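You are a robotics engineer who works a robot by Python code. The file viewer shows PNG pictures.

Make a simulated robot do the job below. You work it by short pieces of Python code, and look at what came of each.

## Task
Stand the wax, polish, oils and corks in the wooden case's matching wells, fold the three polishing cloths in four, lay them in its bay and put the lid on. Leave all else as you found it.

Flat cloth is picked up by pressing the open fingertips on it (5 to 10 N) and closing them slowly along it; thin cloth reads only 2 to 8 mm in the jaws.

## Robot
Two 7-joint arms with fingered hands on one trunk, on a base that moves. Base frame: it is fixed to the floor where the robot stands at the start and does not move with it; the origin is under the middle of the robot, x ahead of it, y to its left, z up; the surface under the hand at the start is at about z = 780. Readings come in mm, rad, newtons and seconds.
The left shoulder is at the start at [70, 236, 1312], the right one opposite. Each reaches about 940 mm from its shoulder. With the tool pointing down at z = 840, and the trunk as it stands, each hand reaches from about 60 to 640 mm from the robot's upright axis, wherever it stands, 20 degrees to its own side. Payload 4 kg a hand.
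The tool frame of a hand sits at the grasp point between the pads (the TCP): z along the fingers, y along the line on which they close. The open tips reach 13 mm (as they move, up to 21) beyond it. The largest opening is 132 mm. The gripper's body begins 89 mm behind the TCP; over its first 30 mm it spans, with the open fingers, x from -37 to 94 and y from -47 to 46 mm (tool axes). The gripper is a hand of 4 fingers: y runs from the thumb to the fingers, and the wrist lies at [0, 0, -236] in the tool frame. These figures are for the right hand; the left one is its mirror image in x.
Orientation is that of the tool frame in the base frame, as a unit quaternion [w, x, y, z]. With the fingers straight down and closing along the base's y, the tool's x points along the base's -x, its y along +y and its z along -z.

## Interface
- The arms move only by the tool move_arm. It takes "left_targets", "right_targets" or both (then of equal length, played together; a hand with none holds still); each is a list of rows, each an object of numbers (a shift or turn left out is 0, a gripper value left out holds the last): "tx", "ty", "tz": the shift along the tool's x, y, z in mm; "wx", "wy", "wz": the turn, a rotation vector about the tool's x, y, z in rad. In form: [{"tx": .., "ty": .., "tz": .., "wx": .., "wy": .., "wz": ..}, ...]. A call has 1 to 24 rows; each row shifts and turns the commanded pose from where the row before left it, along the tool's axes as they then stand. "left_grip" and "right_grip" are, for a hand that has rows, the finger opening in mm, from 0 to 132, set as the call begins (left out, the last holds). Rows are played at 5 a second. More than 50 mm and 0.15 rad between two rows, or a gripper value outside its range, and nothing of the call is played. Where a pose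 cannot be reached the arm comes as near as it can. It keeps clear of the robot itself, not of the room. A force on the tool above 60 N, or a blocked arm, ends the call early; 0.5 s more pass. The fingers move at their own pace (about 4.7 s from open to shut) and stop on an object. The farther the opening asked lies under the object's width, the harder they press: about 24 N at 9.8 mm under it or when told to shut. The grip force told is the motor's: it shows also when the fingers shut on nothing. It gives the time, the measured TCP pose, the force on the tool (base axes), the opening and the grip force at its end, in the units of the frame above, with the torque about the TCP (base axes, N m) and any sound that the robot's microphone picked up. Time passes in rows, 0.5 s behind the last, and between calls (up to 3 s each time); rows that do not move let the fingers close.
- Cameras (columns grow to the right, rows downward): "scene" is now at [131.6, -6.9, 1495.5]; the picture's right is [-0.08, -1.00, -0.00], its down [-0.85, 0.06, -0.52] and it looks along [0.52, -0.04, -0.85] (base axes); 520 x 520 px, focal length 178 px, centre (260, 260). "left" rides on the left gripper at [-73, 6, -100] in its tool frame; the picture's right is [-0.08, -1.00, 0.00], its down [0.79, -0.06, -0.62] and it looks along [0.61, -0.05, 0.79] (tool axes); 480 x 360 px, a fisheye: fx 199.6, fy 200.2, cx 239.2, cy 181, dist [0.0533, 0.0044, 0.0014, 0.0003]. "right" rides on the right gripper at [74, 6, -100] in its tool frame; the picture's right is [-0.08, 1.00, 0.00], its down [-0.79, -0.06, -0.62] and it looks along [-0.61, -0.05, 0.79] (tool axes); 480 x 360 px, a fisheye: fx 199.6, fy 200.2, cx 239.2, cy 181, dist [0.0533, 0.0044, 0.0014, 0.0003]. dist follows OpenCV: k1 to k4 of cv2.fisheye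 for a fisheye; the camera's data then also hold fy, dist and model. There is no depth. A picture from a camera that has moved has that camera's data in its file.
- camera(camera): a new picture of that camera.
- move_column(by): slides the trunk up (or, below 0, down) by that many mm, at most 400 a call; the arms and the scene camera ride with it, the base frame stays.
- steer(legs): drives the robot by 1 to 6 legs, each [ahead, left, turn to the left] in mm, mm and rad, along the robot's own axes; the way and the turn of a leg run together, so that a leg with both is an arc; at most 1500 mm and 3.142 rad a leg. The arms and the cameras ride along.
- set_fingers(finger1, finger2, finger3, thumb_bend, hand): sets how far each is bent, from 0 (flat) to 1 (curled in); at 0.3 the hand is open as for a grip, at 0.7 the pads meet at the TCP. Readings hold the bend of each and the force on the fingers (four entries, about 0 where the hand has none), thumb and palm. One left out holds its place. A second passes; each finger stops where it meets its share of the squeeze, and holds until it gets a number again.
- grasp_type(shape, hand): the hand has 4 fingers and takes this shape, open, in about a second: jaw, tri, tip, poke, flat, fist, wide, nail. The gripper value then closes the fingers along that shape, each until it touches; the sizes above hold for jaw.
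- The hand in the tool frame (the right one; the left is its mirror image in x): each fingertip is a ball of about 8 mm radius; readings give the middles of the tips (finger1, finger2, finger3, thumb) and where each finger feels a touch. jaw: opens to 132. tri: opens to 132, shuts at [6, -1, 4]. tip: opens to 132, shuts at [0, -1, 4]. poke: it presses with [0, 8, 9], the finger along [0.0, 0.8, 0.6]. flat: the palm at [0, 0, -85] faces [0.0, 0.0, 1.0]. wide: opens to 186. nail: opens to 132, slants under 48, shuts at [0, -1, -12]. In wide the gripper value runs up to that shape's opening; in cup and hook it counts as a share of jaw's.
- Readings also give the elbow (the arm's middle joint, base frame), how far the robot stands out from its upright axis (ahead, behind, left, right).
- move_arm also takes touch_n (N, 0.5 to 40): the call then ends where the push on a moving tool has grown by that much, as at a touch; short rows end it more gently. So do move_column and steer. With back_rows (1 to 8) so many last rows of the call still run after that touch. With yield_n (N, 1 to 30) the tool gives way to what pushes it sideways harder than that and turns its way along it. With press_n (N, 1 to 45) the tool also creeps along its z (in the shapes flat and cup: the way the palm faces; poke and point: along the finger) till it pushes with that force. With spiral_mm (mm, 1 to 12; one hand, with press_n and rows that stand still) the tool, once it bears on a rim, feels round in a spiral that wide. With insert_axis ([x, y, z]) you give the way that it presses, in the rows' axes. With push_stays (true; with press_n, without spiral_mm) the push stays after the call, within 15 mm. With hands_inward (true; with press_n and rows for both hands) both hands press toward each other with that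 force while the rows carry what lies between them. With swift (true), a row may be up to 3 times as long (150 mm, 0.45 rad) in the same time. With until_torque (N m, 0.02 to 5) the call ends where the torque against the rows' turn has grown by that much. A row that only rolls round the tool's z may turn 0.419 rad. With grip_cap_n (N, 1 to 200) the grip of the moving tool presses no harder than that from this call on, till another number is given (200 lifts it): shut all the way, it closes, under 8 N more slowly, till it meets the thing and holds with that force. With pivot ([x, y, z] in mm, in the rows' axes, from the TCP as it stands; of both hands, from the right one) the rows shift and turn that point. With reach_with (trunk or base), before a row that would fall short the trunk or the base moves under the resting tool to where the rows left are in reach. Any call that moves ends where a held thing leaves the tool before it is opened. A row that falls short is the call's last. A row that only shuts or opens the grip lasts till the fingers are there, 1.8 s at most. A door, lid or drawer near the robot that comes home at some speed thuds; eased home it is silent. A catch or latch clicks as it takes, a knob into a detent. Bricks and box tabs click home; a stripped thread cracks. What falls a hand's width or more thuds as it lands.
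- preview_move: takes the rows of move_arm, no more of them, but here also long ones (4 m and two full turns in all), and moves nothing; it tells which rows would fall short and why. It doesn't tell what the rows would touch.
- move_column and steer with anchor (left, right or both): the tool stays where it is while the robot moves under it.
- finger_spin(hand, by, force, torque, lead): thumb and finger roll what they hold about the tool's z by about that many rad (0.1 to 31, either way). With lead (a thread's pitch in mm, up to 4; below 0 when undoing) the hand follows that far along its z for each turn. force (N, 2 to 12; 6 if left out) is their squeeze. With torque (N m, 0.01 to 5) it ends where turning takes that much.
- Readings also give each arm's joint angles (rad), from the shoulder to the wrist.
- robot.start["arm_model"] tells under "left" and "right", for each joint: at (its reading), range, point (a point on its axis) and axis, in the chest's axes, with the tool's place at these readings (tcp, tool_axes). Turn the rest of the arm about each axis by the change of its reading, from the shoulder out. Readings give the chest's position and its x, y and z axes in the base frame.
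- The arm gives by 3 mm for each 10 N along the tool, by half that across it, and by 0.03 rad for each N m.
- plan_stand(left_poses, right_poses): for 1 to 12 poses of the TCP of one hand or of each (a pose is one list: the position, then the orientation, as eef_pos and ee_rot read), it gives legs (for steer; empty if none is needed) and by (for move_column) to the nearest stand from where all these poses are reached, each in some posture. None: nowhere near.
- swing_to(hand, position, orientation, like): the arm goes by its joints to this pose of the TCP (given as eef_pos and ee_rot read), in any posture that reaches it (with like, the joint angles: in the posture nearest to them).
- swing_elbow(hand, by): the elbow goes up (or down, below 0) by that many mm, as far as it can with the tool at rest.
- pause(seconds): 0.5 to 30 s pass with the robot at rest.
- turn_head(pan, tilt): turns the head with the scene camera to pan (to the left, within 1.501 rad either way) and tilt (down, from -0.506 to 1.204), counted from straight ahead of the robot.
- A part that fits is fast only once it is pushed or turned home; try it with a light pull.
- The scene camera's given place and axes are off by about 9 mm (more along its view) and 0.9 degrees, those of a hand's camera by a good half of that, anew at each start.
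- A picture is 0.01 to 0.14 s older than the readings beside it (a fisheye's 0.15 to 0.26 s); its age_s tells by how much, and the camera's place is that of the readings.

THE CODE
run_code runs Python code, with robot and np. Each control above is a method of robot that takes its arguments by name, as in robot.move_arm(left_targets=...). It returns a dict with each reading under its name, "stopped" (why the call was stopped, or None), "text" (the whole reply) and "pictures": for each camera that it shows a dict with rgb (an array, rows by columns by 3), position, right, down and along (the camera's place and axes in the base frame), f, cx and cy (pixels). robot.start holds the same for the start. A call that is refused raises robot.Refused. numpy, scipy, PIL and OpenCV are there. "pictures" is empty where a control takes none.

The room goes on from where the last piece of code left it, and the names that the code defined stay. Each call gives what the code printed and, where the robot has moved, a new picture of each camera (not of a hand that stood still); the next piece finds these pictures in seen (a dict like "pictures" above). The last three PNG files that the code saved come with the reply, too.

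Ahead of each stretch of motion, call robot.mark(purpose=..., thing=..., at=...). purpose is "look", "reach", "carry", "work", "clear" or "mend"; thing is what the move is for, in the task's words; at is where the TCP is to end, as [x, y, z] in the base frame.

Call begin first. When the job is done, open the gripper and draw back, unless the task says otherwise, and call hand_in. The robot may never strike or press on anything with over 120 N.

Request:
begin()

```text
The code runs in /workdir/runs/start0.
time_s: 0.0
left_eef_pos: [627.0, 239.6, 923.1]
left_ee_rot: [-0.003, 0.001, 1.0, -0.001]
left_contact_force: [0.0, 0.0, 0.0]
left_wrist_torque: [0.0, 0.0, 0.0]
left_gripper_width: 131.8
left_finger_force: 0.1
left_shape: jaw
left_bend: [0.3, 0.3, 0.3, 0.3]
left_finger forces: [0.1, 0.0, 0.0, 0.0, 0.0, 0.0]
left_fingertips: [[-22.7, 74.7, 5.0], [-0.7, 73.7, 4.7], [22.8, 74.3, 4.9], [0.2, -75.9, 3.7]]
left_joint angles: [0.579, 0.031, -0.045, 1.431, 0.124, -2.012, 1.478]
left_elbow: [285.9, 245.0, 1037.7]
right_eef_pos: [509.8, -338.5, 1033.8]
right_ee_rot: [-0.002, 0.005, 1.0, -0.001]
right_contact_force: [0.0, 0.0, 0.0]
right_wrist_torque: [0.0, 0.0, 0.0]
right_gripper_width: 131.9
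right_finger_force: 0.2
right_shape: jaw
right_bend: [0.3, 0.3, 0.3, 0.3]
right_finger forces: [0.0, 0.0, 0.1, 0.0, 0.0, 0.1]
right_fingertips: [[22.3, 74.1, 5.8], [0.0, 73.5, 6.5], [-23.1, 73.7, 4.7], [0.3, -74.3, 4.0]]
right_joint angles: [-0.796, 2.384, 0.536, 1.888, -0.995, 0.375, 0.963]
right_elbow: [277.0, -462.0, 1477.1]
trunk travel left (down, up): [-791.0, 149.0]
robot x, y, heading: [1.3, 3.6, -0.001]
stands out: [730.0, 290.0, 320.0, 550.0]
chest position: [4.8, -1.1, 1311.5]
chest axes: [[1.0, 0.0, -0.0037], [0.0, 1.0, 0.0007], [0.0037, -0.0007, 1.0]]
head pan, tilt: [-0.075, 1.014]
at 0 s; pictures: scene, right, left
```

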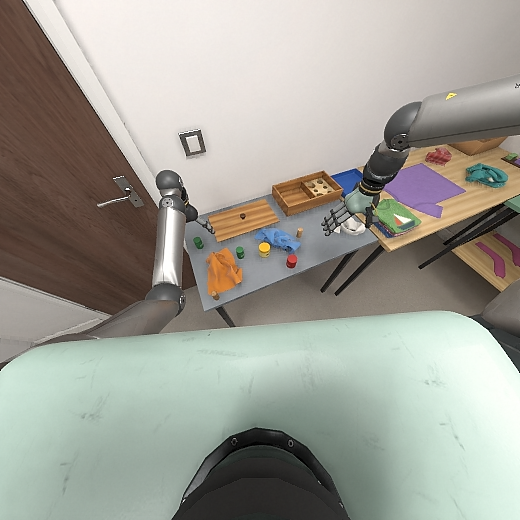

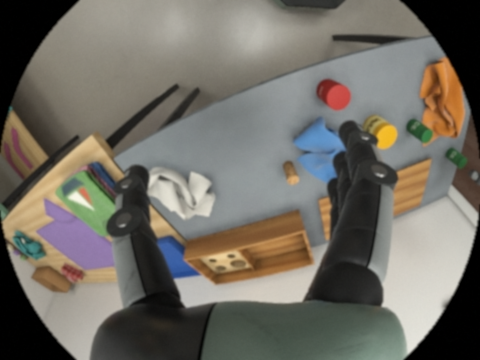

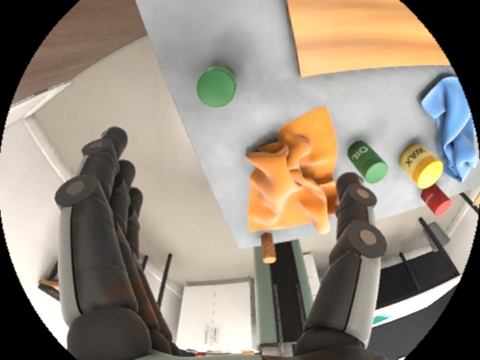

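```python
from PIL import Image
import cv2, json
s=robot.start
print(s.keys())
for k,v in s['pictures'].items():
    print(k,{a:(b if a!='rgb' else b.shape) for a,b in v.items()})
print(json.dumps(s['arm_model'],default=str))
def crop(p,box,sc,name):
    im=Image.fromarray(p['rgb']).crop(box)
    im=im.resize((int(im.width*sc),int(im.height*sc)),Image.LANCZOS)
    im.save(name)
P0=s['pictures']
crop(P0['scene'],(170,150,410,330),5,'a.png')
crop(P0['right'],(0,0,480,360),2.5,'b.png')
crop(P0['left'],(0,0,480,360),2.5,'c.png')
```

```text
dict_keys(['stopped', 'text', 'time_s', 'left_eef_pos', 'left_ee_rot', 'left_contact_force', 'left_wrist_torque', 'left_gripper_width', 'left_finger_force', 'left_shape', 'left_bend', 'left_finger forces', 'left_fingertips', 'left_joint angles', 'left_elbow', 'right_eef_pos', 'right_ee_rot', 'right_contact_force', 'right_wrist_torque', 'right_gripper_width', 'right_finger_force', 'right_shape', 'right_bend', 'right_finger forces', 'right_fingertips', 'right_joint angles', 'right_elbow', 'trunk travel left (down, up)', 'robot x, y, heading', 'stands out', 'chest position', 'chest axes', 'head pan, tilt', 'pictures', 'arm_model'])
scene {'position': array([ 131.6,   -6.9, 1495.5]), 'right': array([-7.560e-02, -9.971e-01, -4.000e-04]), 'down': array([-0.8487,  0.0646, -0.5249]), 'along': array([ 0.5234, -0.0393, -0.8512]), 'f': 178.5, 'cx': 260.0, 'cy': 260.0, 'age_s': 0.017, 'rgb': (520, 520, 3)}
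right {'position': array([ 437.5, -331.7, 1133.4]), 'right': array([ 0.0871,  0.9962, -0.0017]), 'down': array([ 0.7869, -0.0677,  0.6134]), 'along': array([ 0.6109, -0.0548, -0.7898]), 'f': 199.6, 'cx': 239.2, 'cy': 181.0, 'fy': 200.2, 'dist': array([0.0533, 0.0044, 0.0014, 0.0003]), 'model': 'fisheye', 'age_s': 0.239, 'rgb': (360, 480, 3)}
left {'position': array([ 701.4,  245.2, 1023.6]), 'right': array([ 7.500e-02, -9.972e-01,  3.000e-04]), 'down': array([-0.782 , -0.0586,  0.6206]), 'along': array([-0.6188, -0.0467, -0.7841]), 'f': 199.6, 'cx': 239.2, 'cy': 181.0, 'fy': 200.2, 'dist': array([0.0533, 0.0044, 0.0014, 0.0003]), 'model': 'fisheye', 'age_s': 0.217, 'rgb': (360, 480, 3)}
{"left": {"at": [0.57875, 0.03072, -0.04608, 1.43134, 0.12427, -2.01289, 1.47899], "range": [[-1.15192, 2.96706], [-0.40143, 2.56563], [-2.56563, 2.56563], [0.03491, 2.51327], [-1.46608, 1.46608], [-2.00713, 2.00713], [-3.00197, 3.00197]], "point": [[65.1, 163.2, 0.4], [65.1, 236.5, 0.4], [122.4, 239.6, -86.6], [282.4, 245.5, -272.4], [548.9, 235.2, -181.0], [619.4, 241.7, -147.3], [619.6, 241.6, -202.3]], "axis": [[0.0, -1.0, 0.0007], [0.8351, 0.0004, 0.5502], [-0.5499, -0.0302, 0.8347], [-0.0215, -0.9985, -0.0502], [-0.4285, -0.0362, 0.9028], [0.0906, -0.9959, 0.0031], [-0.0028, 0.0028, 1.0]], "slides": [false, false, false, false, false, false, false], "tcp": [620.1, 241.1, -383.6], "tool_axes": [[-1.0, 0.001, -0.0028], [0.001, 1.0, -0.0028], [0.0028, -0.0028, -1.0]]}, "right": {"at": [-0.79674, 2.38464, 0.53651, 1.88757, -0.99397, 0.37525, 0.96255], "range": [[-1.15192, 2.96706], [-0.40143, 2.56563], [-2.56563, 2.56563], [0.03491, 2.51327], [-1.46608, 1.46608], [-2.00713, 2.00713], [-3.00197, 3.00197]], "point": [[65.1, -161.3, 0.6], [65.1, -234.5, 0.7], [119.1, -306.1, 53.9], [271.8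, -461.3, 166.6], [477.5, -319.4, 36.1], [501.3, -336.3, -36.8], [501.5, -336.5, -91.8]], "axis": [[0.0, -1.0, 0.0007], [-0.7017, 0.0005, 0.7125], [0.5179, -0.6864, 0.5106], [0.0618, 0.6253, 0.7779], [0.7579, -0.5365, 0.3711], [0.5781, 0.816, -0.0009], [0.0035, -0.0036, -1.0]], "slides": [false, false, false, false, false, false, false], "tcp": [502.1, -337.1, -273.1], "tool_axes": [[-1.0, 0.0082, -0.0036], [0.0082, 1.0, -0.0036], [0.0035, -0.0036, -1.0]]}}
at 0 s; pictures: a.png, b.png, c.png
```

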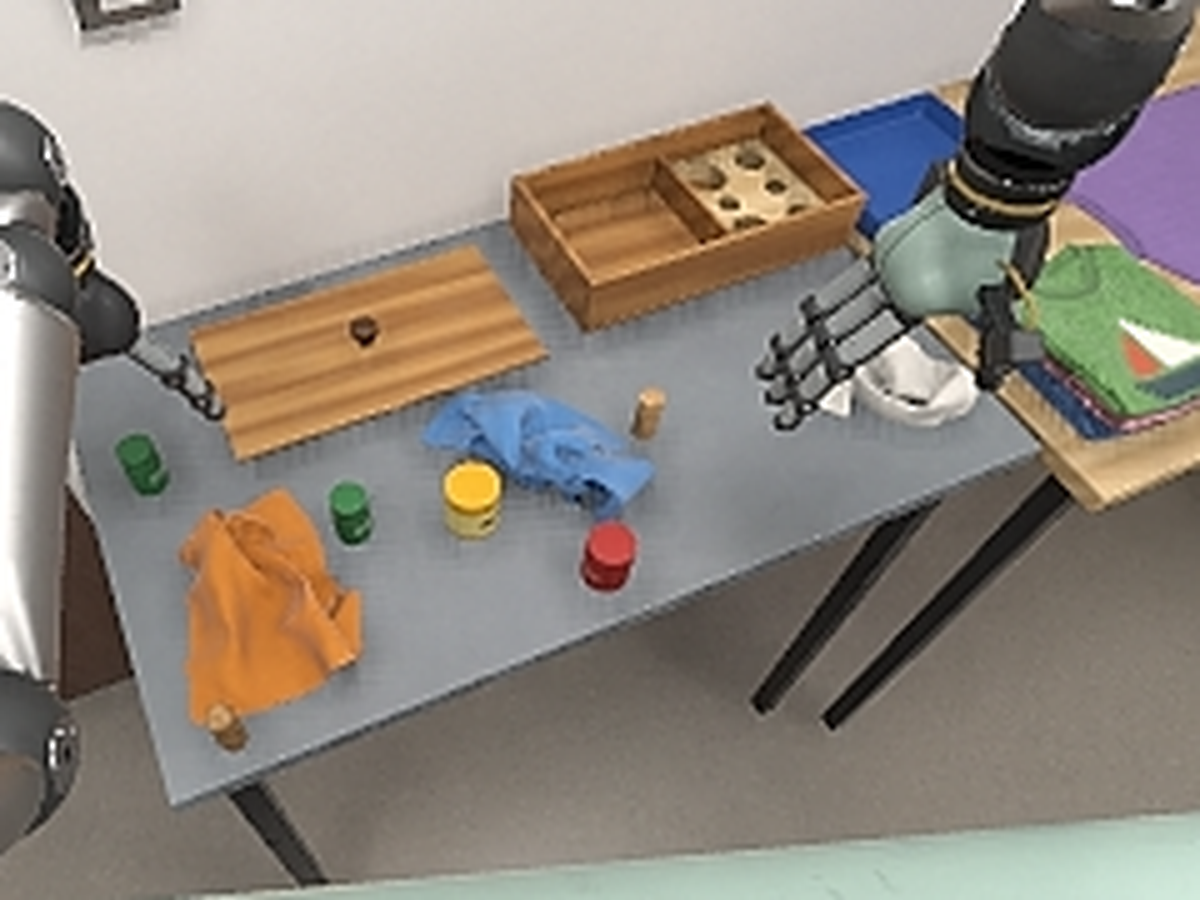

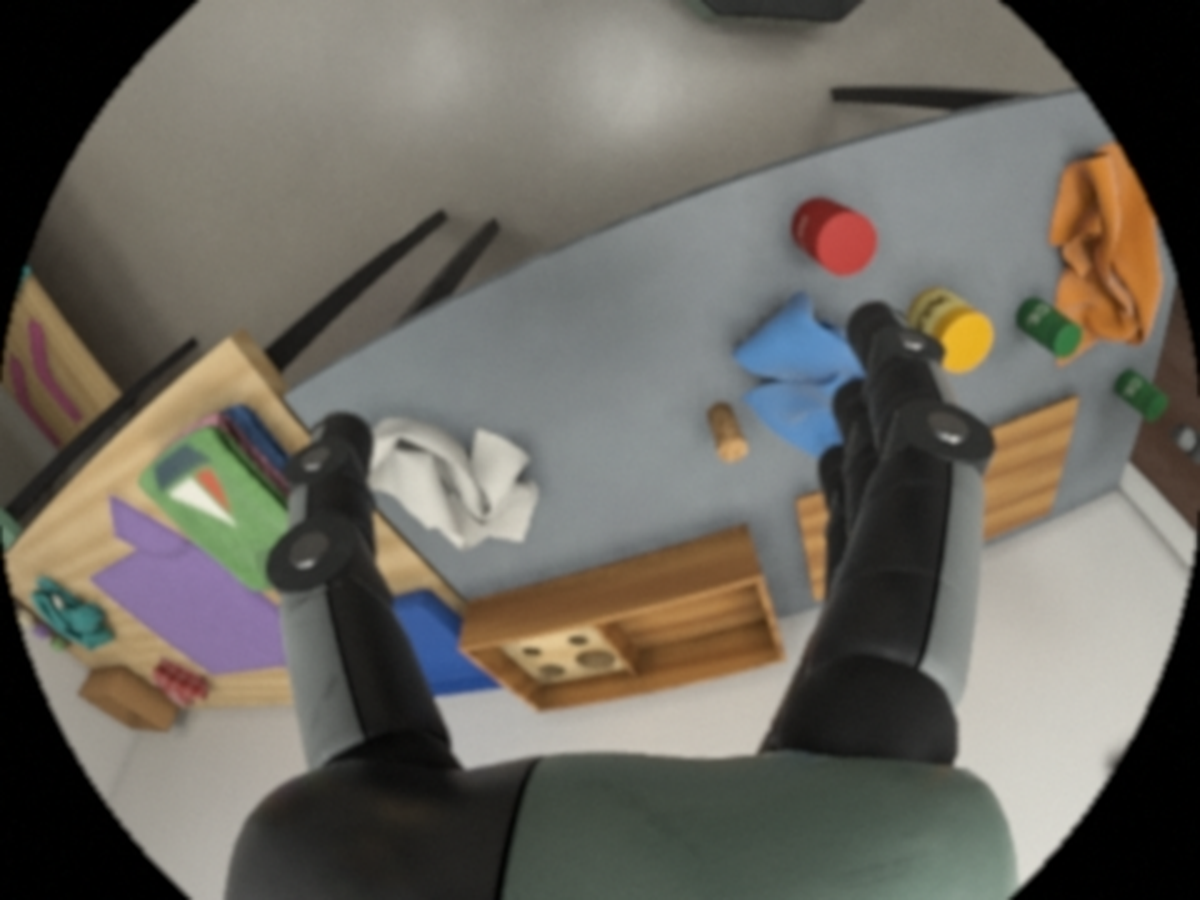

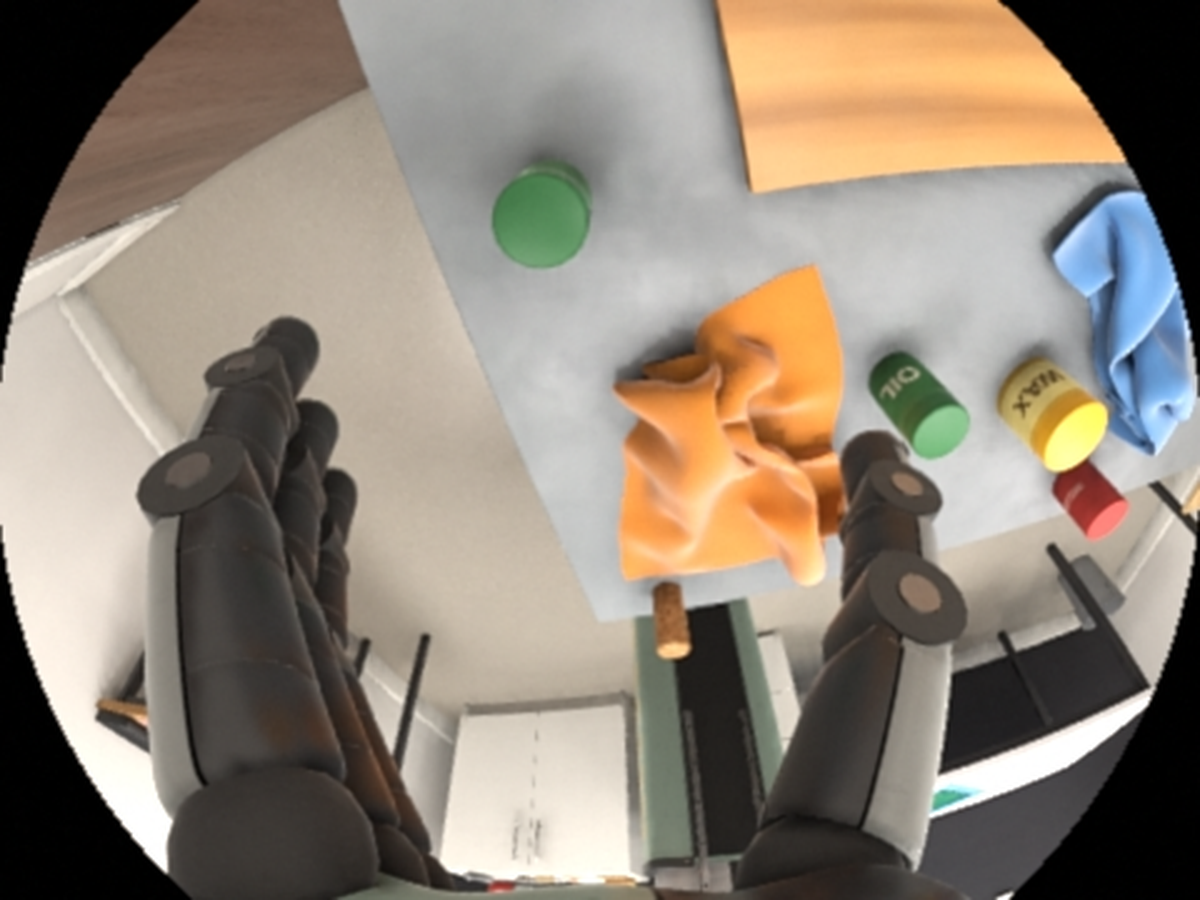

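```python
from scipy.spatial.transform import Rotation as Rot, Slerp
from scipy.optimize import least_squares
from PIL import ImageDraw
np.set_printoptions(precision=3,suppress=True,linewidth=160)
def camR(p): return np.array([p['right'],p['down'],p['along']],float)  # rows
def ray(p,u,v):
    if p.get('model')=='fisheye':
        x=(u-p['cx'])/p['f']; y=(v-p['cy'])/p['fy']; td=np.hypot(x,y); k=p['dist']; t=td
        for _ in range(20):
            t=t-(t*(1+k[0]*t**2+k[1]*t**4+k[2]*t**6+k[3]*t**8)-td)/(1+3*k[0]*t**2+5*k[1]*t**4+7*k[2]*t**6+9*k[3]*t**8)
        d=np.array([x/max(td,1e-9)*np.sin(t),y/max(td,1e-9)*np.sin(t),np.cos(t)])
    else:
        d=np.array([(u-p['cx'])/p['f'],(v-p['cy'])/p['f'],1.0]); d/=np.linalg.norm(d)
    return camR(p).T@d
def proj(p,X):
    X=np.asarray(X,float); c=(X-p['position'])@camR(p).T
    if p.get('model')=='fisheye':
        r=np.hypot(c[...,0],c[...,1]); t=np.arctan2(r,c[...,2]); k=p['dist']
        td=t*(1+k[0]*t**2+k[1]*t**4+k[2]*t**6+k[3]*t**8); r=np.maximum(r,1e-9)
        return np.stack([p['cx']+p['f']*td*c[...,0]/r,p['cy']+p['fy']*td*c[...,1]/r],-1)
    z=np.where(c[...,2]>1e-6,c[...,2],1e-6)
    return np.stack([p['cx']+p['f']*c[...,0]/z,p['cy']+p['f']*c[...,1]/z],-1)
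def onz(p,u,v,z):
    d=ray(p,u,v); o=np.array(p['position'],float); return o+d*(z-o[2])/d[2]
def tri(obs):
    A=np.zeros((3,3));b=np.zeros(3)
    for p,u,v in obs:
        d=ray(p,u,v);M=np.eye(3)-np.outer(d,d);A+=M;b+=M@p['position']
    X=np.linalg.solve(A,b)
    return X,[np.round(proj(p,X)-[u,v],1) for p,u,v in obs]
def ortho(p,xr,yr,z,sc=1.0,grid=50,name=None):
    # picture up = +x, picture left = +y
    xs=np.arange(xr[1],xr[0],-1/sc); ys=np.arange(yr[1],yr[0],-1/sc)
    X=np.stack(list(np.meshgrid(xs,ys,indexing='ij'))+[np.full((len(xs),len(ys)),z)],-1)
    uv=proj(p,X).astype(np.float32)
    im=cv2.remap(p['rgb'],uv[...,0],uv[...,1],cv2.INTER_CUBIC)
    I=Image.fromarray(im)
    if grid:
        d=ImageDraw.Draw(I,'RGBA')
        for x in range(int(np.ceil(xr[0]/grid))*grid,int(xr[1])+1,grid):
            r=(xr[1]-x)*sc; d.line([(0,r),(I.width,r)],fill=(255,255,255,70)); d.text((2,r+1),str(x),fill=(255,255,0,255))
        for y in range(int(np.ceil(yr[0]/grid))*grid,int(yr[1])+1,grid):
            c=(yr[1]-y)*sc; d.line([(c,0),(c,I.height)],fill=(255,255,255,70)); d.text((c+2,2),str(y),fill=(255,255,0,255))
    if name: I.save(name)
    return I
for k in ['scene','right','left']:
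    ortho(P0[k],(250,1000),(-650,400),780,1.2,name=k+'.png')
```

```text
at 0 s; pictures: scene.png, right.png, left.png
```

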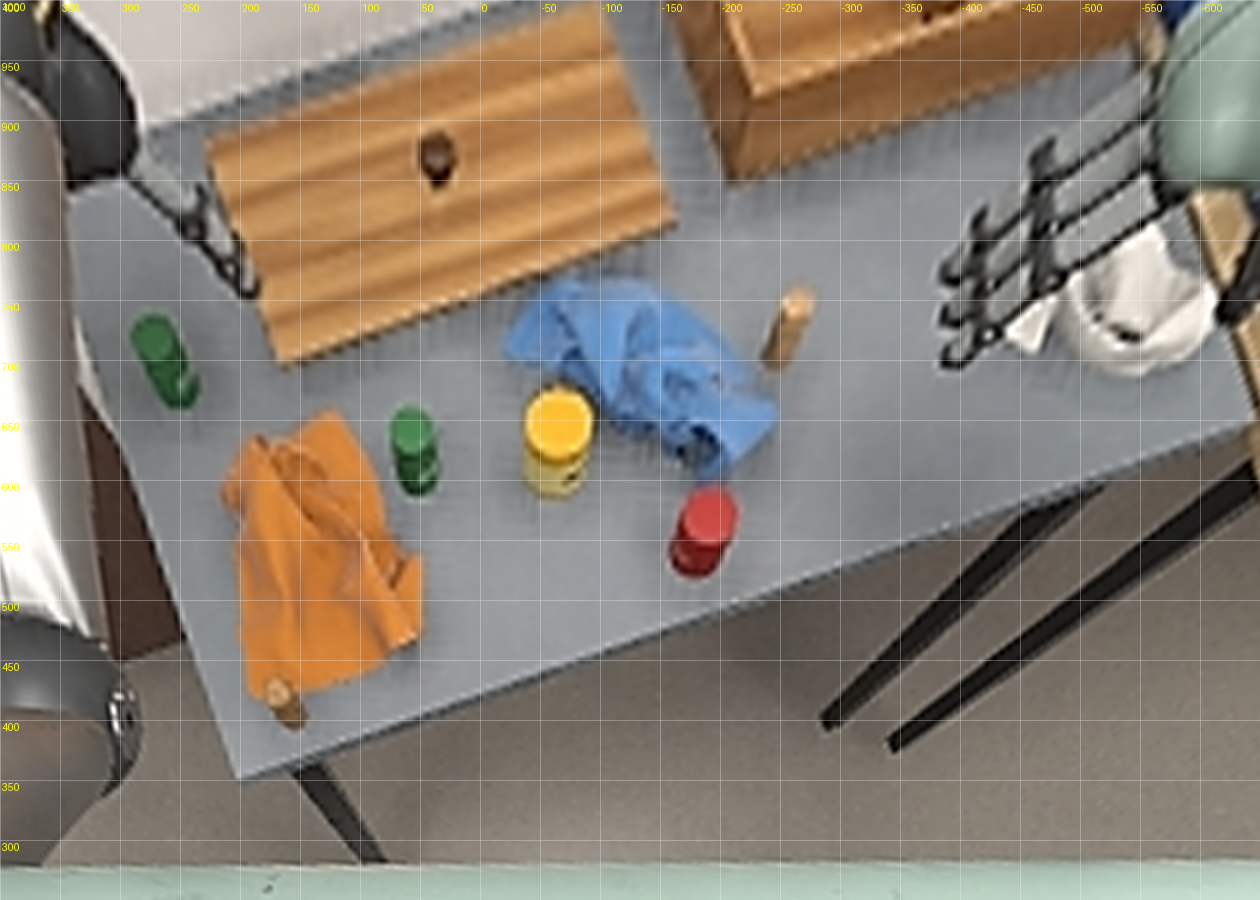

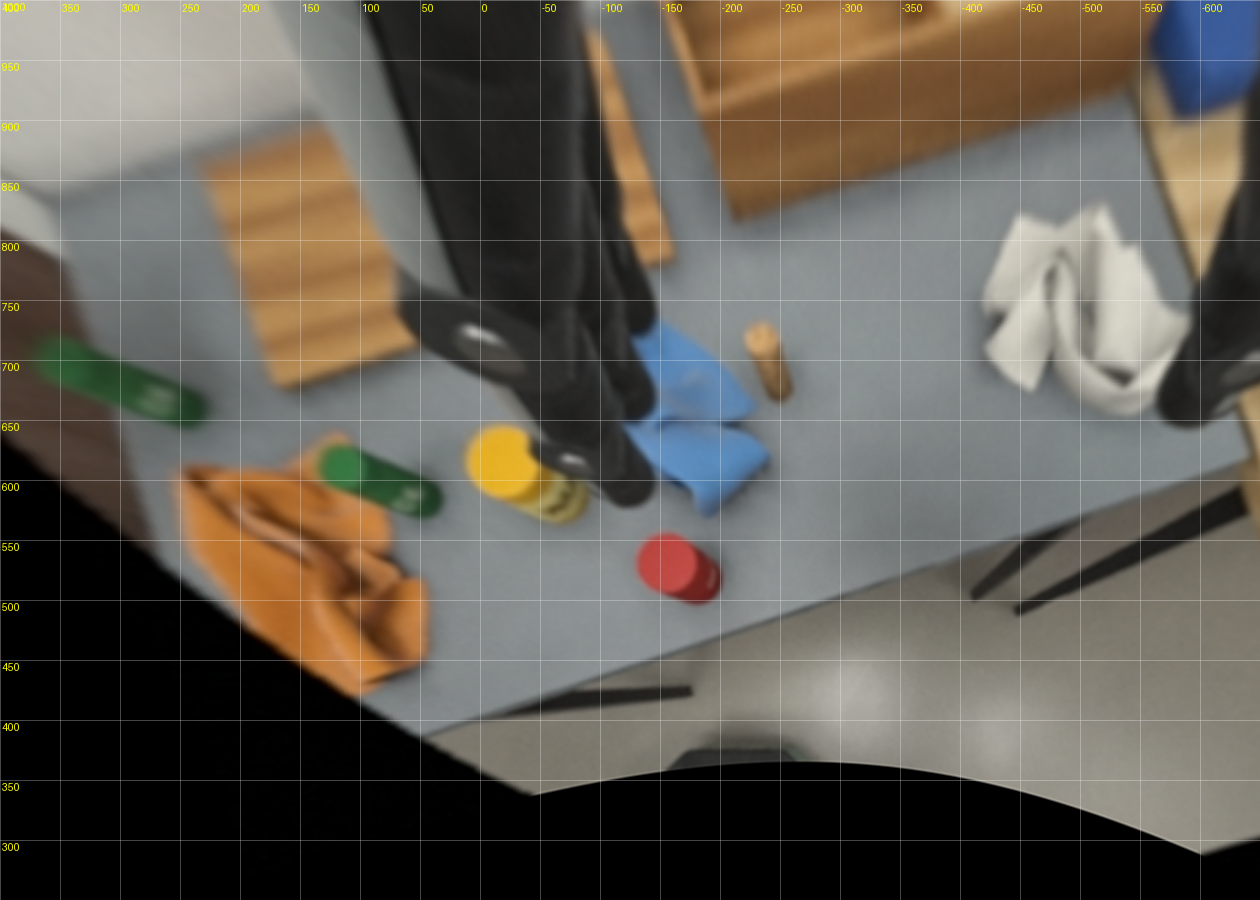

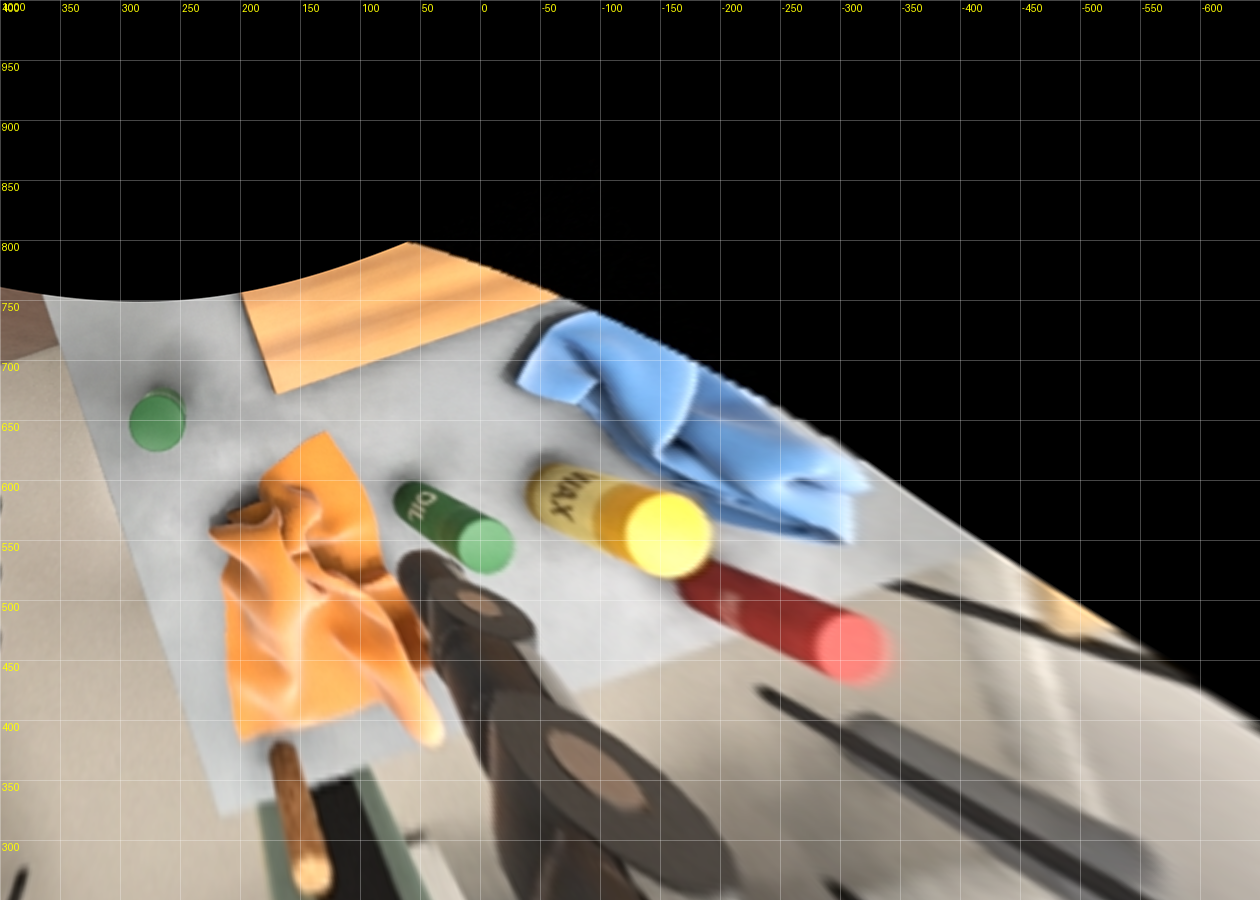

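```python
def o2uv(p,c,r,xr1=1000,yr1=400,sc=1.2,z=780):
    return proj(p,[xr1-r/sc,yr1-c/sc,z])
O={'scene':{'tc':(238,780),'lnl':(280,366),'lnr':(677,222),'lfl':(207,148),'oilA':(154,337),'oilB':(412,430),'wax':(559,423),'pol':(709,515),'corkA':(279,692),'corkB':(798,303),'cnlb':(730,184),'cnlt':(757,92)},
'right':{'lnl':(277,387),'lnr':(674,261),'lfl':(200,170),'oilA':(60,361),'oilB':(343,467),'wax':(502,461),'pol':(667,563),'corkB':(762,340),'cnlb':(735,222),'cnlt':(702,108)},
'left':{'tc':(220,817),'lnl':(276,393),'oilA':(157,423),'oilB':(486,546),'wax':(668,535),'pol':(850,648),'corkA':(312,876)}}
OBS=[]
for k in O:
    for n,(c,r) in O[k].items():
        OBS.append((k,P0[k],n,o2uv(P0[k],c,r)))
# case top corners
OBS+= [('scene',P0['scene'],'cflt',np.array([170+512/5-.5,150+180/5-.5])),('scene',P0['scene'],'cfrt',np.array([170+767/5-.5,150+101/5-.5])),('scene',P0['scene'],'cnrt',np.array([170+867/5-.5,150+197/5-.5])),
 ('right',P0['right'],'cflt',np.array([785/2.5-.5,657/2.5-.5])),('right',P0['right'],'cfrt',np.array([540/2.5-.5,712/2.5-.5])),('right',P0['right'],'cnrt',np.array([460/2.5-.5,648/2.5-.5]))]
CAL={k:np.zeros(6) for k in ['scene','left','right']}
def corr(p,c):
    q=dict(p); R=camR(p); q['position']=np.array(p['position'],float)+R.T@c[:3]
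    R2=(R.T@Rot.from_rotvec(c[3:6]).as_matrix()).T
    q['right'],q['down'],q['along']=R2; return q
def BA(OBS,zfix={},extra=None):
    names=sorted({o[2] for o in OBS}); cams=['scene','left','right']
    X0=[tri([(o[1],*o[3]) for o in OBS if o[2]==n])[0] for n in names]
    def f(x):
        C={k:x[6*i:6*i+6] for i,k in enumerate(cams)}; X={n:x[18+3*i:21+3*i] for i,n in enumerate(names)}
        r=[]
        for k,p,n,uv in OBS: r+=list((proj(corr(p,C[k]),X[n])-uv)/0.5)
        for k in cams:
            s=1 if k=='scene' else .6
            r+=list(C[k][:3]/(np.array([5,5,8])*s))+list(C[k][3:]/(0.011*s))
        for n,z in zfix.items(): r.append((X[n][2]-z)/3)
        if extra: r+=extra(X)
        return np.array(r)
    s=least_squares(f,np.concatenate([np.zeros(18)]+X0),x_scale='jac')
    x=s.x
    return {k:x[6*i:6*i+6] for i,k in enumerate(cams)},{n:x[18+3*i:21+3*i] for i,n in enumerate(names)},s
CAL,X,sol=BA(OBS,{'tc':780,'cnlb':780})
print(CAL); print(sol.cost)
for n in X: print(n,X[n].round(1))
print(np.abs(sol.fun[:2*len(OBS)]).max()*.5)
```

```text
{'scene': array([ -0.334,   3.417, -16.408,  -0.015,  -0.006,   0.013]), 'left': array([ 3.426, -2.883,  7.112,  0.005, -0.001, -0.002]), 'right': array([ 3.198,  2.46 , -3.2  , -0.003,  0.007, -0.002])}
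10.534775235447448
cflt [1005.8 -141.1  844.3]
cfrt [1116.7 -467.4  848.8]
cnlb [ 822.2 -203.7  779.9]
cnlt [ 823.6 -205.3  850.5]
cnrt [ 923.5 -526.3  854.4]
corkA [384.9 164.7 836.3]
corkB [ 681.1 -241.8  831.2]
lfl [847.6 228.5 794.7]
lnl [673.8 172.  789. ]
lnr [ 779.8 -156.9  789.8]
oilA [660.6 259.6 836.5]
oilB [585.3  57.4 835.6]
pol [ 519.1 -173.9  831.2]
tc [333.4 214.3 780.3]
wax [591.2 -56.2 834.2]
0.4923551686355836
at 0 s; pictures: none, as the robot has not moved
```

```python
CAL,X,sol=BA(OBS,{},extra=lambda X:[(X['tc'][2]-X['cnlb'][2])/1,(X['lnl'][2]-X['lnr'][2])/1,(X['lnl'][2]-X['lfl'][2])/1,(X['oilA'][2]-X['oilB'][2])/1,(X['corkA'][2]-X['corkB'][2])/1]+[(X['cnlt'][2]-X[k][2])/1 for k in ['cflt','cfrt','cnrt']])
print(CAL); print(sol.cost)
for n in X: print(n,X[n].round(1))
for a,b in [('lnl','lnr'),('lnl','lfl'),('cnlt','cnrt'),('cflt','cfrt'),('cnlt','cflt'),('cnrt','cfrt')]:
    d=X[b]-X[a]; print(a,b,np.linalg.norm(d[:2]),np.degrees(np.arctan2(d[1],d[0])))
# average several scene frames for a cleaner look
ims=[robot.camera(camera='scene') for i in range(6)]
print(ims[0].keys(), ims[0]['pictures'].keys())
avg=np.mean([i['pictures']['scene']['rgb'].astype(float) for i in ims],0).round().astype(np.uint8)
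p=dict(ims[0]['pictures']['scene']); p['rgb']=avg
crop(p,(265,160,355,225),12,'a.png')
crop(p,(0,0,520,520),2.2,'b.png')
```

```text
{'scene': array([  0.486,   3.587, -17.468,  -0.015,  -0.006,   0.011]), 'left': array([ 3.582, -2.995,  7.291,  0.006, -0.   , -0.   ]), 'right': array([ 3.641,  2.621, -3.489, -0.003,  0.005, -0.002])}
13.017111219120642
cflt [1002.3 -142.2  846.8]
cfrt [1121.7 -468.9  847. ]
cnlb [ 823.1 -203.9  779.2]
cnlt [ 828.  -204.7  847.1]
cnrt [ 936.  -532.2  847.1]
corkA [384.1 164.2 835.2]
corkB [ 678.3 -242.8  835. ]
lfl [852.1 232.7 789.5]
lnl [674.  171.6 789.1]
lnr [ 780.5 -157.   789.2]
oilA [660.7 259.3 835.6]
oilB [585.4  57.  835.5]
pol [ 519.2 -174.1  831.5]
tc [332.7 213.9 779.2]
wax [591.2 -56.6 834.2]
lnl lnr 345.47310580541097 -72.03270629550744
lnl lfl 188.3354029469863 18.931780888140235
cnlt cnrt 344.88712505014064 -71.74840760211913
cflt cfrt 347.825074486259 -69.93906459618941
cnlt cflt 185.2233960044294 19.71751045630667
cnrt cfrt 196.1548479453885 18.8281703454572
dict_keys(['stopped', 'text', 'taken', 'pictures']) dict_keys(['scene'])
at 0 s; pictures: a.png, b.png
```

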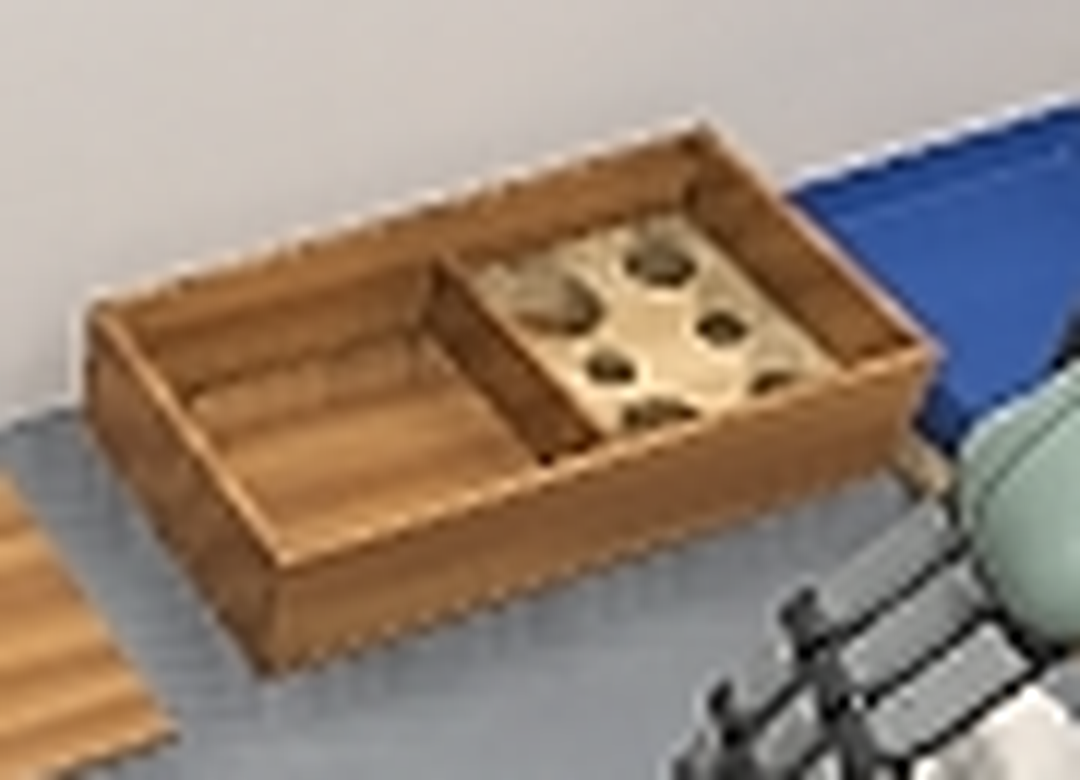

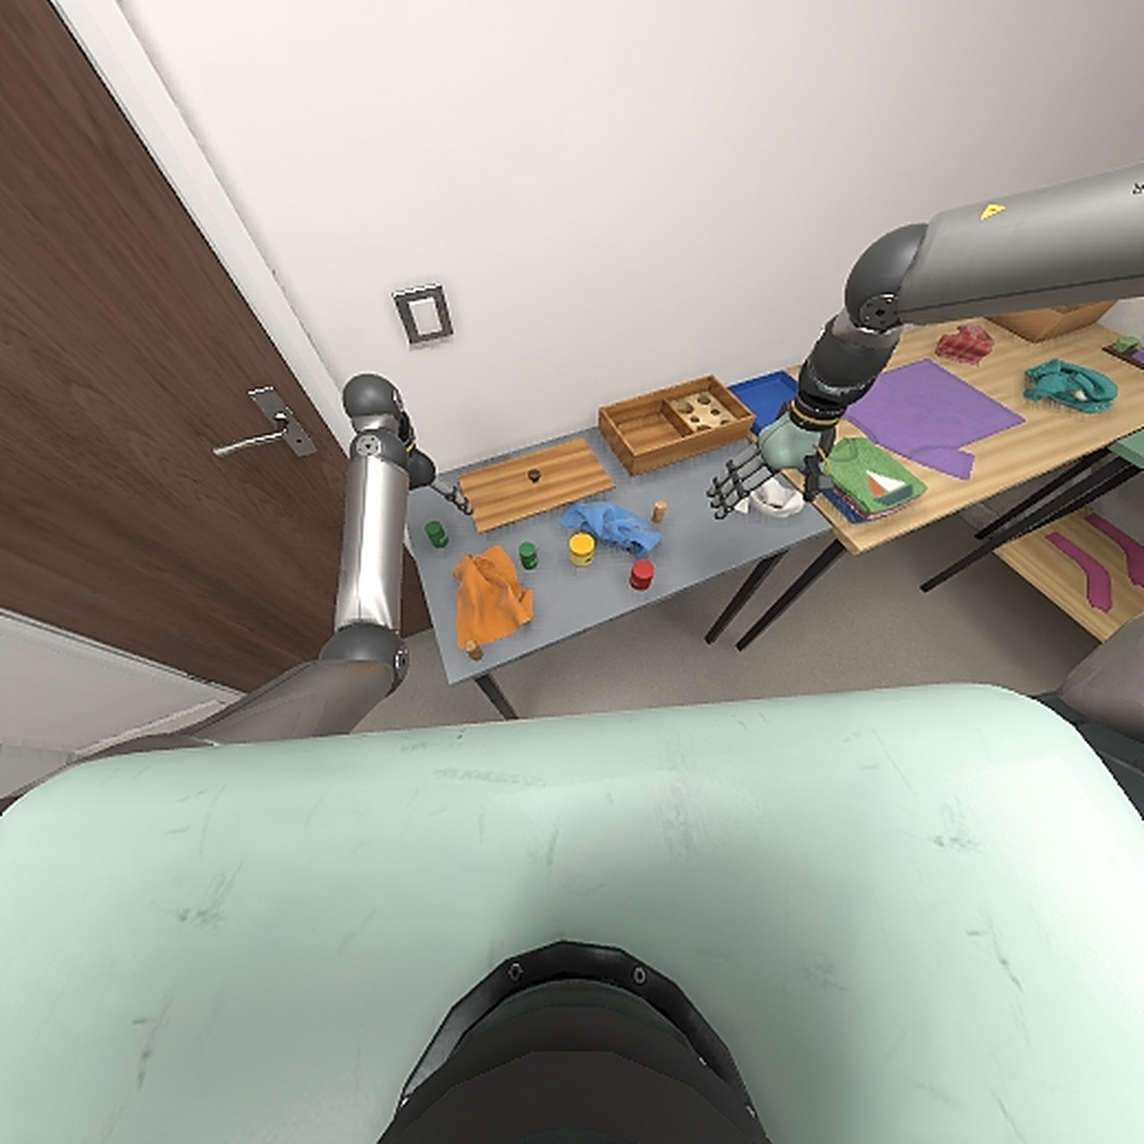

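```python
TH=np.radians(18.5); T0=np.array([333.,214.,0.]); RT=Rot.from_euler('z',TH).as_matrix()
def B2T(X): return (np.asarray(X,float)-T0)@RT
def T2B(X): return np.asarray(X,float)@RT.T+T0
def tp(p,cam):   # corrected picture, in table frame
    q=corr(p,CAL[cam]); q['position']=B2T(q['position'])
    for k in ['right','down','along']: q[k]=q[k]@RT
    return q
S=tp(p,'scene'); L=tp(P0['left'],'left'); Rr=tp(P0['right'],'right')
for n in X: print(n,B2T(X[n]).round(0))
print('door bottom',onz(L,370/2.5,88/2.5,0),onz(L,180/2.5,205/2.5,0),onz(S,155,302,0),onz(S,190,289,0))
print('legs',onz(S,322,291,0),onz(S,336,294,0),onz(Rr,490/2.5,222/2.5,0),onz(Rr,440/2.5,215/2.5,0),onz(Rr,835/2.5,93/2.5,0),onz(S,234,326,0))
print('table back',onz(S,170+200/5,150+312/5,780),onz(S,170+500/5,150+220/5,780),onz(Rr,1120/2.5,490/2.5,780),'front right',onz(S,170+1040/5,150+455/5,780))
print('base',B2T([0,0,0]),onz(Rr,705/2.5,18/2.5,300),onz(Rr,840/2.5,18/2.5,300))
ortho(S,(-100,650),(-1000,100),780,1.1,name='a.png')
ortho(S,(280,600),(-950,-500),815,2.5,name='b.png')
ortho(Rr,(280,600),(-950,-500),815,2.5,name='c.png')
```

```text
cflt [ 522. -550.  847.]
cfrt [ 531. -898.  847.]
cnlb [ 332. -552.  779.]
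cnlt [ 337. -554.  847.]
cnrt [ 335. -899.  847.]
corkA [ 33. -63. 835.]
corkB [ 183. -543.  835.]
lfl [ 498. -147.  789.]
lnl [ 310. -148.  789.]
lnr [ 307. -494.  789.]
oilA [325. -61. 836.]
oilB [ 190. -229.  836.]
pol [  53. -427.  831.]
tc [ -0.  -0. 779.]
wax [ 159. -339.  834.]
door bottom [542.421 309.905   0.   ] [525.335 864.461   0.   ] [535.    523.547   0.   ] [533.23  218.271  -0.   ]
legs [  45.808 -858.109    0.   ] [ -26.567 -955.093    0.   ] [  46.189 -861.515    0.   ] [ -21.103 -957.307    0.   ] [ 49.235 -46.16    0.   ] [ 74.293 -42.995   0.   ]
table back [ 532.215 -168.554  780.   ] [ 535.376 -544.782  780.   ] [546.392  11.484 780.   ] front right [  -5.301 -892.176  780.   ]
base [-383.695  -97.279    0.   ] [-150.762 -342.217  300.   ] [ -96.07  -134.882  300.   ]
at 0 s; pictures: a.png, b.png, c.png
```

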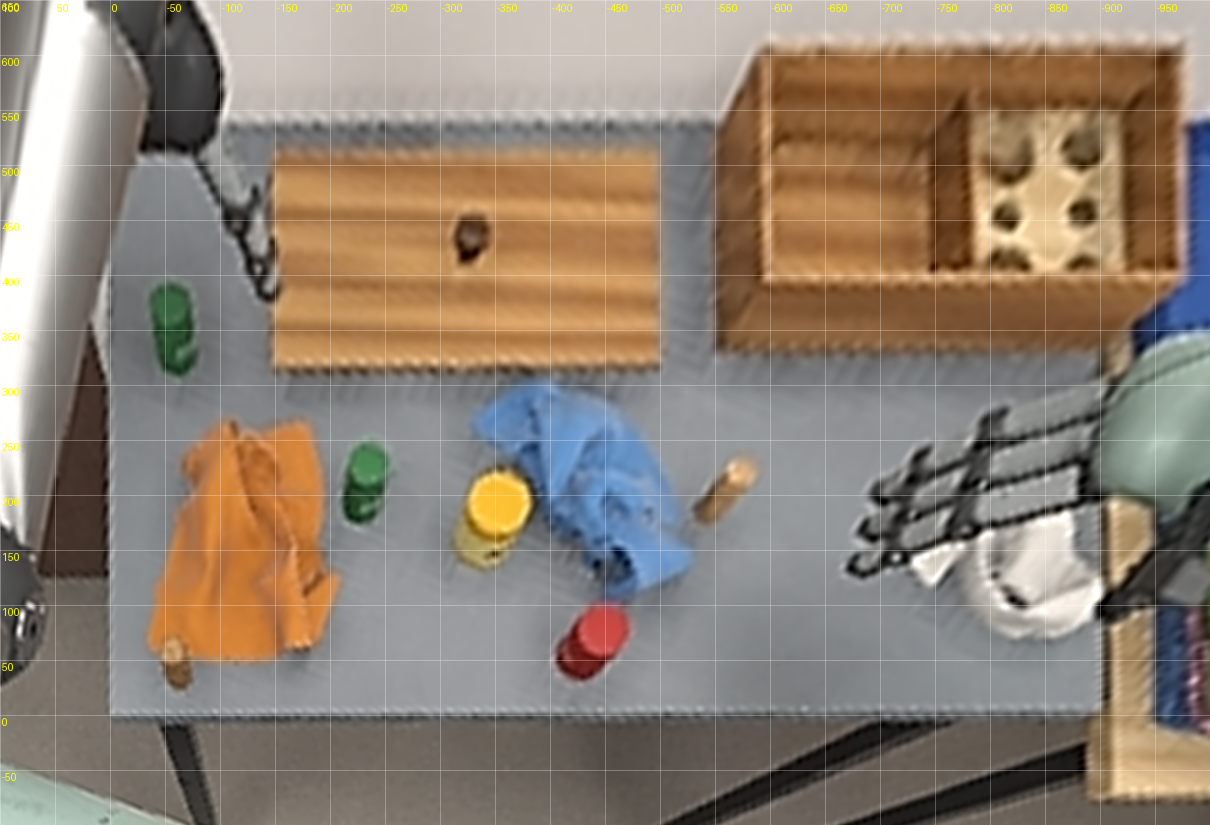

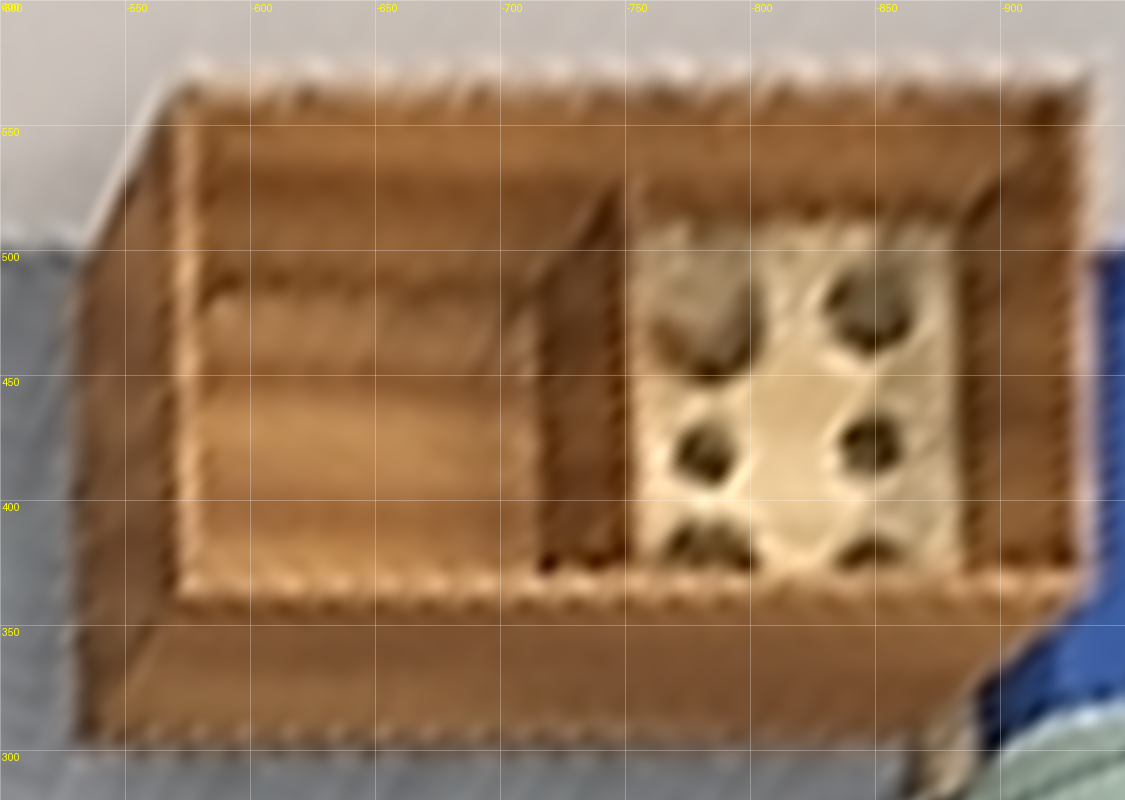

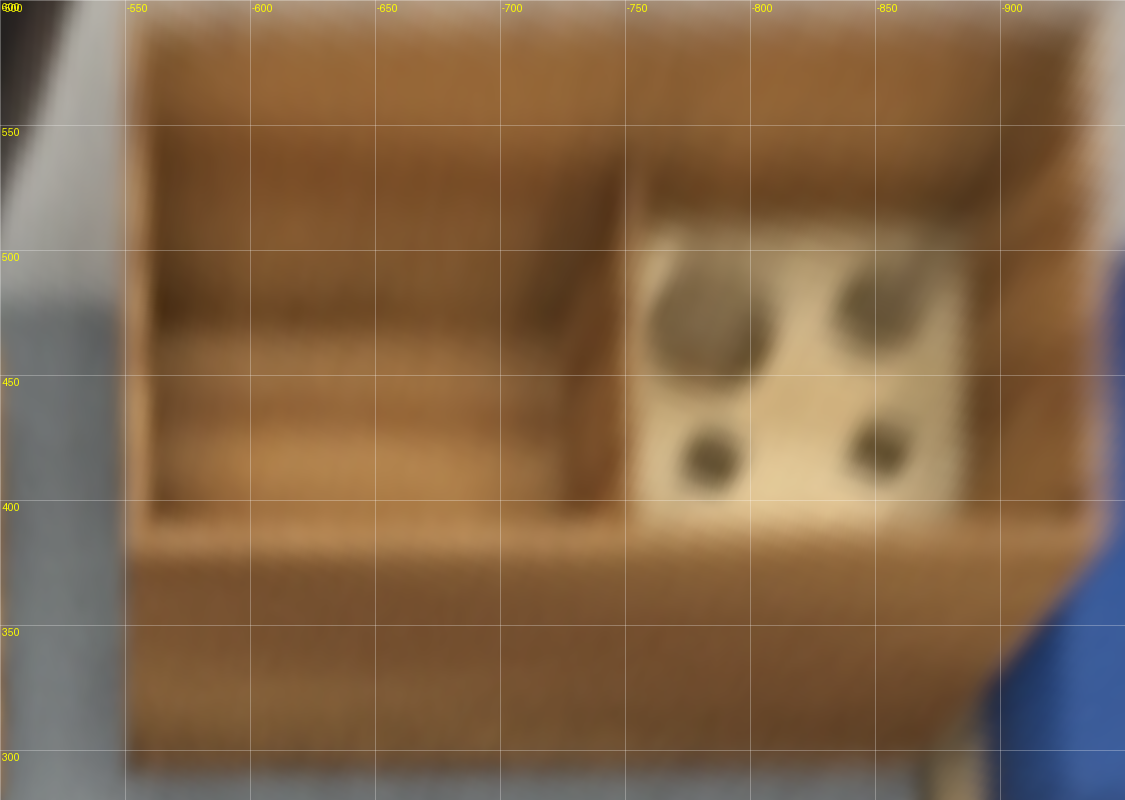

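```python
RTr=Rot.from_matrix(RT)
ST=dict(robot.start); LOG=[]
def q2R(q): return Rot.from_quat([q[1],q[2],q[3],q[0]])
def R2q(R): x=R.as_quat(); return [float(x[3]),float(x[0]),float(x[1]),float(x[2])]
def upd(r):
    global ST
    for k,v in r.items():
        if k not in('pictures',): ST[k]=v
    LOG.append(r); return r
def pose(h): return B2T(ST[h+'_eef_pos']), RTr.inv()*q2R(ST[h+'_ee_rot'])
RB={'right':Rot.from_matrix(np.diag([-1.,1,-1])),'left':Rot.from_matrix(np.diag([1.,-1,-1]))}
def ori(h,yaw=0,tilt=0,roll=0):
    return Rot.from_euler('z',yaw,degrees=True)*Rot.from_euler('y',-tilt,degrees=True)*Rot.from_euler('x',roll,degrees=True)*RB[h]
def ytr(h,R):
    e=(R*RB[h].inv()).as_euler('ZYX',degrees=True); return np.array([e[0],-e[1],e[2]]).round(1)
def show(h):
    p,R=pose(h)
    print(h,'pos',p.round(1),'ytr',ytr(h,R),'F',(np.array(ST[h+'_contact_force'])@RT).round(1),'w',ST[h+'_gripper_width'],'gf',ST[h+'_finger_force'],'elbow',B2T(ST[h+'_elbow']).round(0),'q',np.round(ST[h+'_joint angles'],2),'stop',ST.get('stopped'))
def mark(purpose,thing,at): robot.mark(purpose=purpose,thing=thing,at=[float(v) for v in T2B(at).round(1)])
def tips(h):
    p,R=pose(h); return p+R.apply(np.array(ST[h+'_fingertips']))
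mark('reach','oil',[325,-61,828])
r=upd(robot.grasp_type(shape='tip',hand='left')); print(r['text'])
mark('reach','oil',[190,-229,828])
r=upd(robot.grasp_type(shape='tip',hand='right')); print(r['right_fingertips'],r['right_bend'])
```

```text
time_s: 0.9
left_eef_pos: [627.2, 240.0, 923.3]
left_ee_rot: [-0.003, 0.001, 1.0, 0.0]
left_contact_force: [0.1, 0.1, 0.2]
left_wrist_torque: [-0.02, 0.01, 0.0]
left_gripper_width: 131.9
left_finger_force: 0.0
left_shape: tip
left_bend: [0.05, 0.3, 0.05, 0.25]
left_finger forces: [0.0, 0.0, 0.0, 0.1, 0.1, 0.0]
left_fingertips: [[-22.7, 98.1, -9.5], [-0.7, 73.7, 4.7], [22.2, 98.4, -8.5], [-0.6, -75.8, 3.4]]
left_joint angles: [0.581, 0.031, -0.045, 1.429, 0.124, -2.014, 1.478]
left_elbow: [286.9, 244.9, 1038.2]
right_eef_pos: [510.1, -338.2, 1033.7]
right_ee_rot: [-0.003, 0.005, 1.0, -0.001]
right_contact_force: [0.0, 0.1, 0.0]
right_wrist_torque: [-0.01, 0.0, 0.0]
right_gripper_width: 131.9
right_finger_force: 0.1
right_shape: jaw
right_bend: [0.3, 0.3, 0.3, 0.3]
right_finger forces: [0.0, 0.1, 0.0, 0.0, 0.1, 0.0]
right_fingertips: [[22.3, 74.1, 5.8], [0.0, 73.5, 6.5], [-23.1, 73.7, 4.7], [0.3, -74.3, 4.0]]
right_joint angles: [-0.798, 2.386, 0.538, 1.885, -0.993, 0.377, 0.962]
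right_elbow: [278.1, -462.1, 1475.9]
trunk travel left (down, up): [-791.0, 149.0]
robot x, y, heading: [1.3, 3.6, -0.001]
stands out: [730.0, 290.0, 350.0, 550.0]
chest position: [4.8, -1.1, 1311.5]
chest axes: [[1.0, 0.0, -0.0037], [0.0, 1.0, 0.0007], [0.0037, -0.0007, 1.0]]
head pan, tilt: [-0.075, 1.014]
[[23.0, 101.4, -11.7], [0.0, 73.5, 6.5], [-23.8, 100.9, -10.9], [0.1, -76.1, 3.8]] [0.04, 0.3, 0.04, 0.27]
at 2 s; pictures: scene
```

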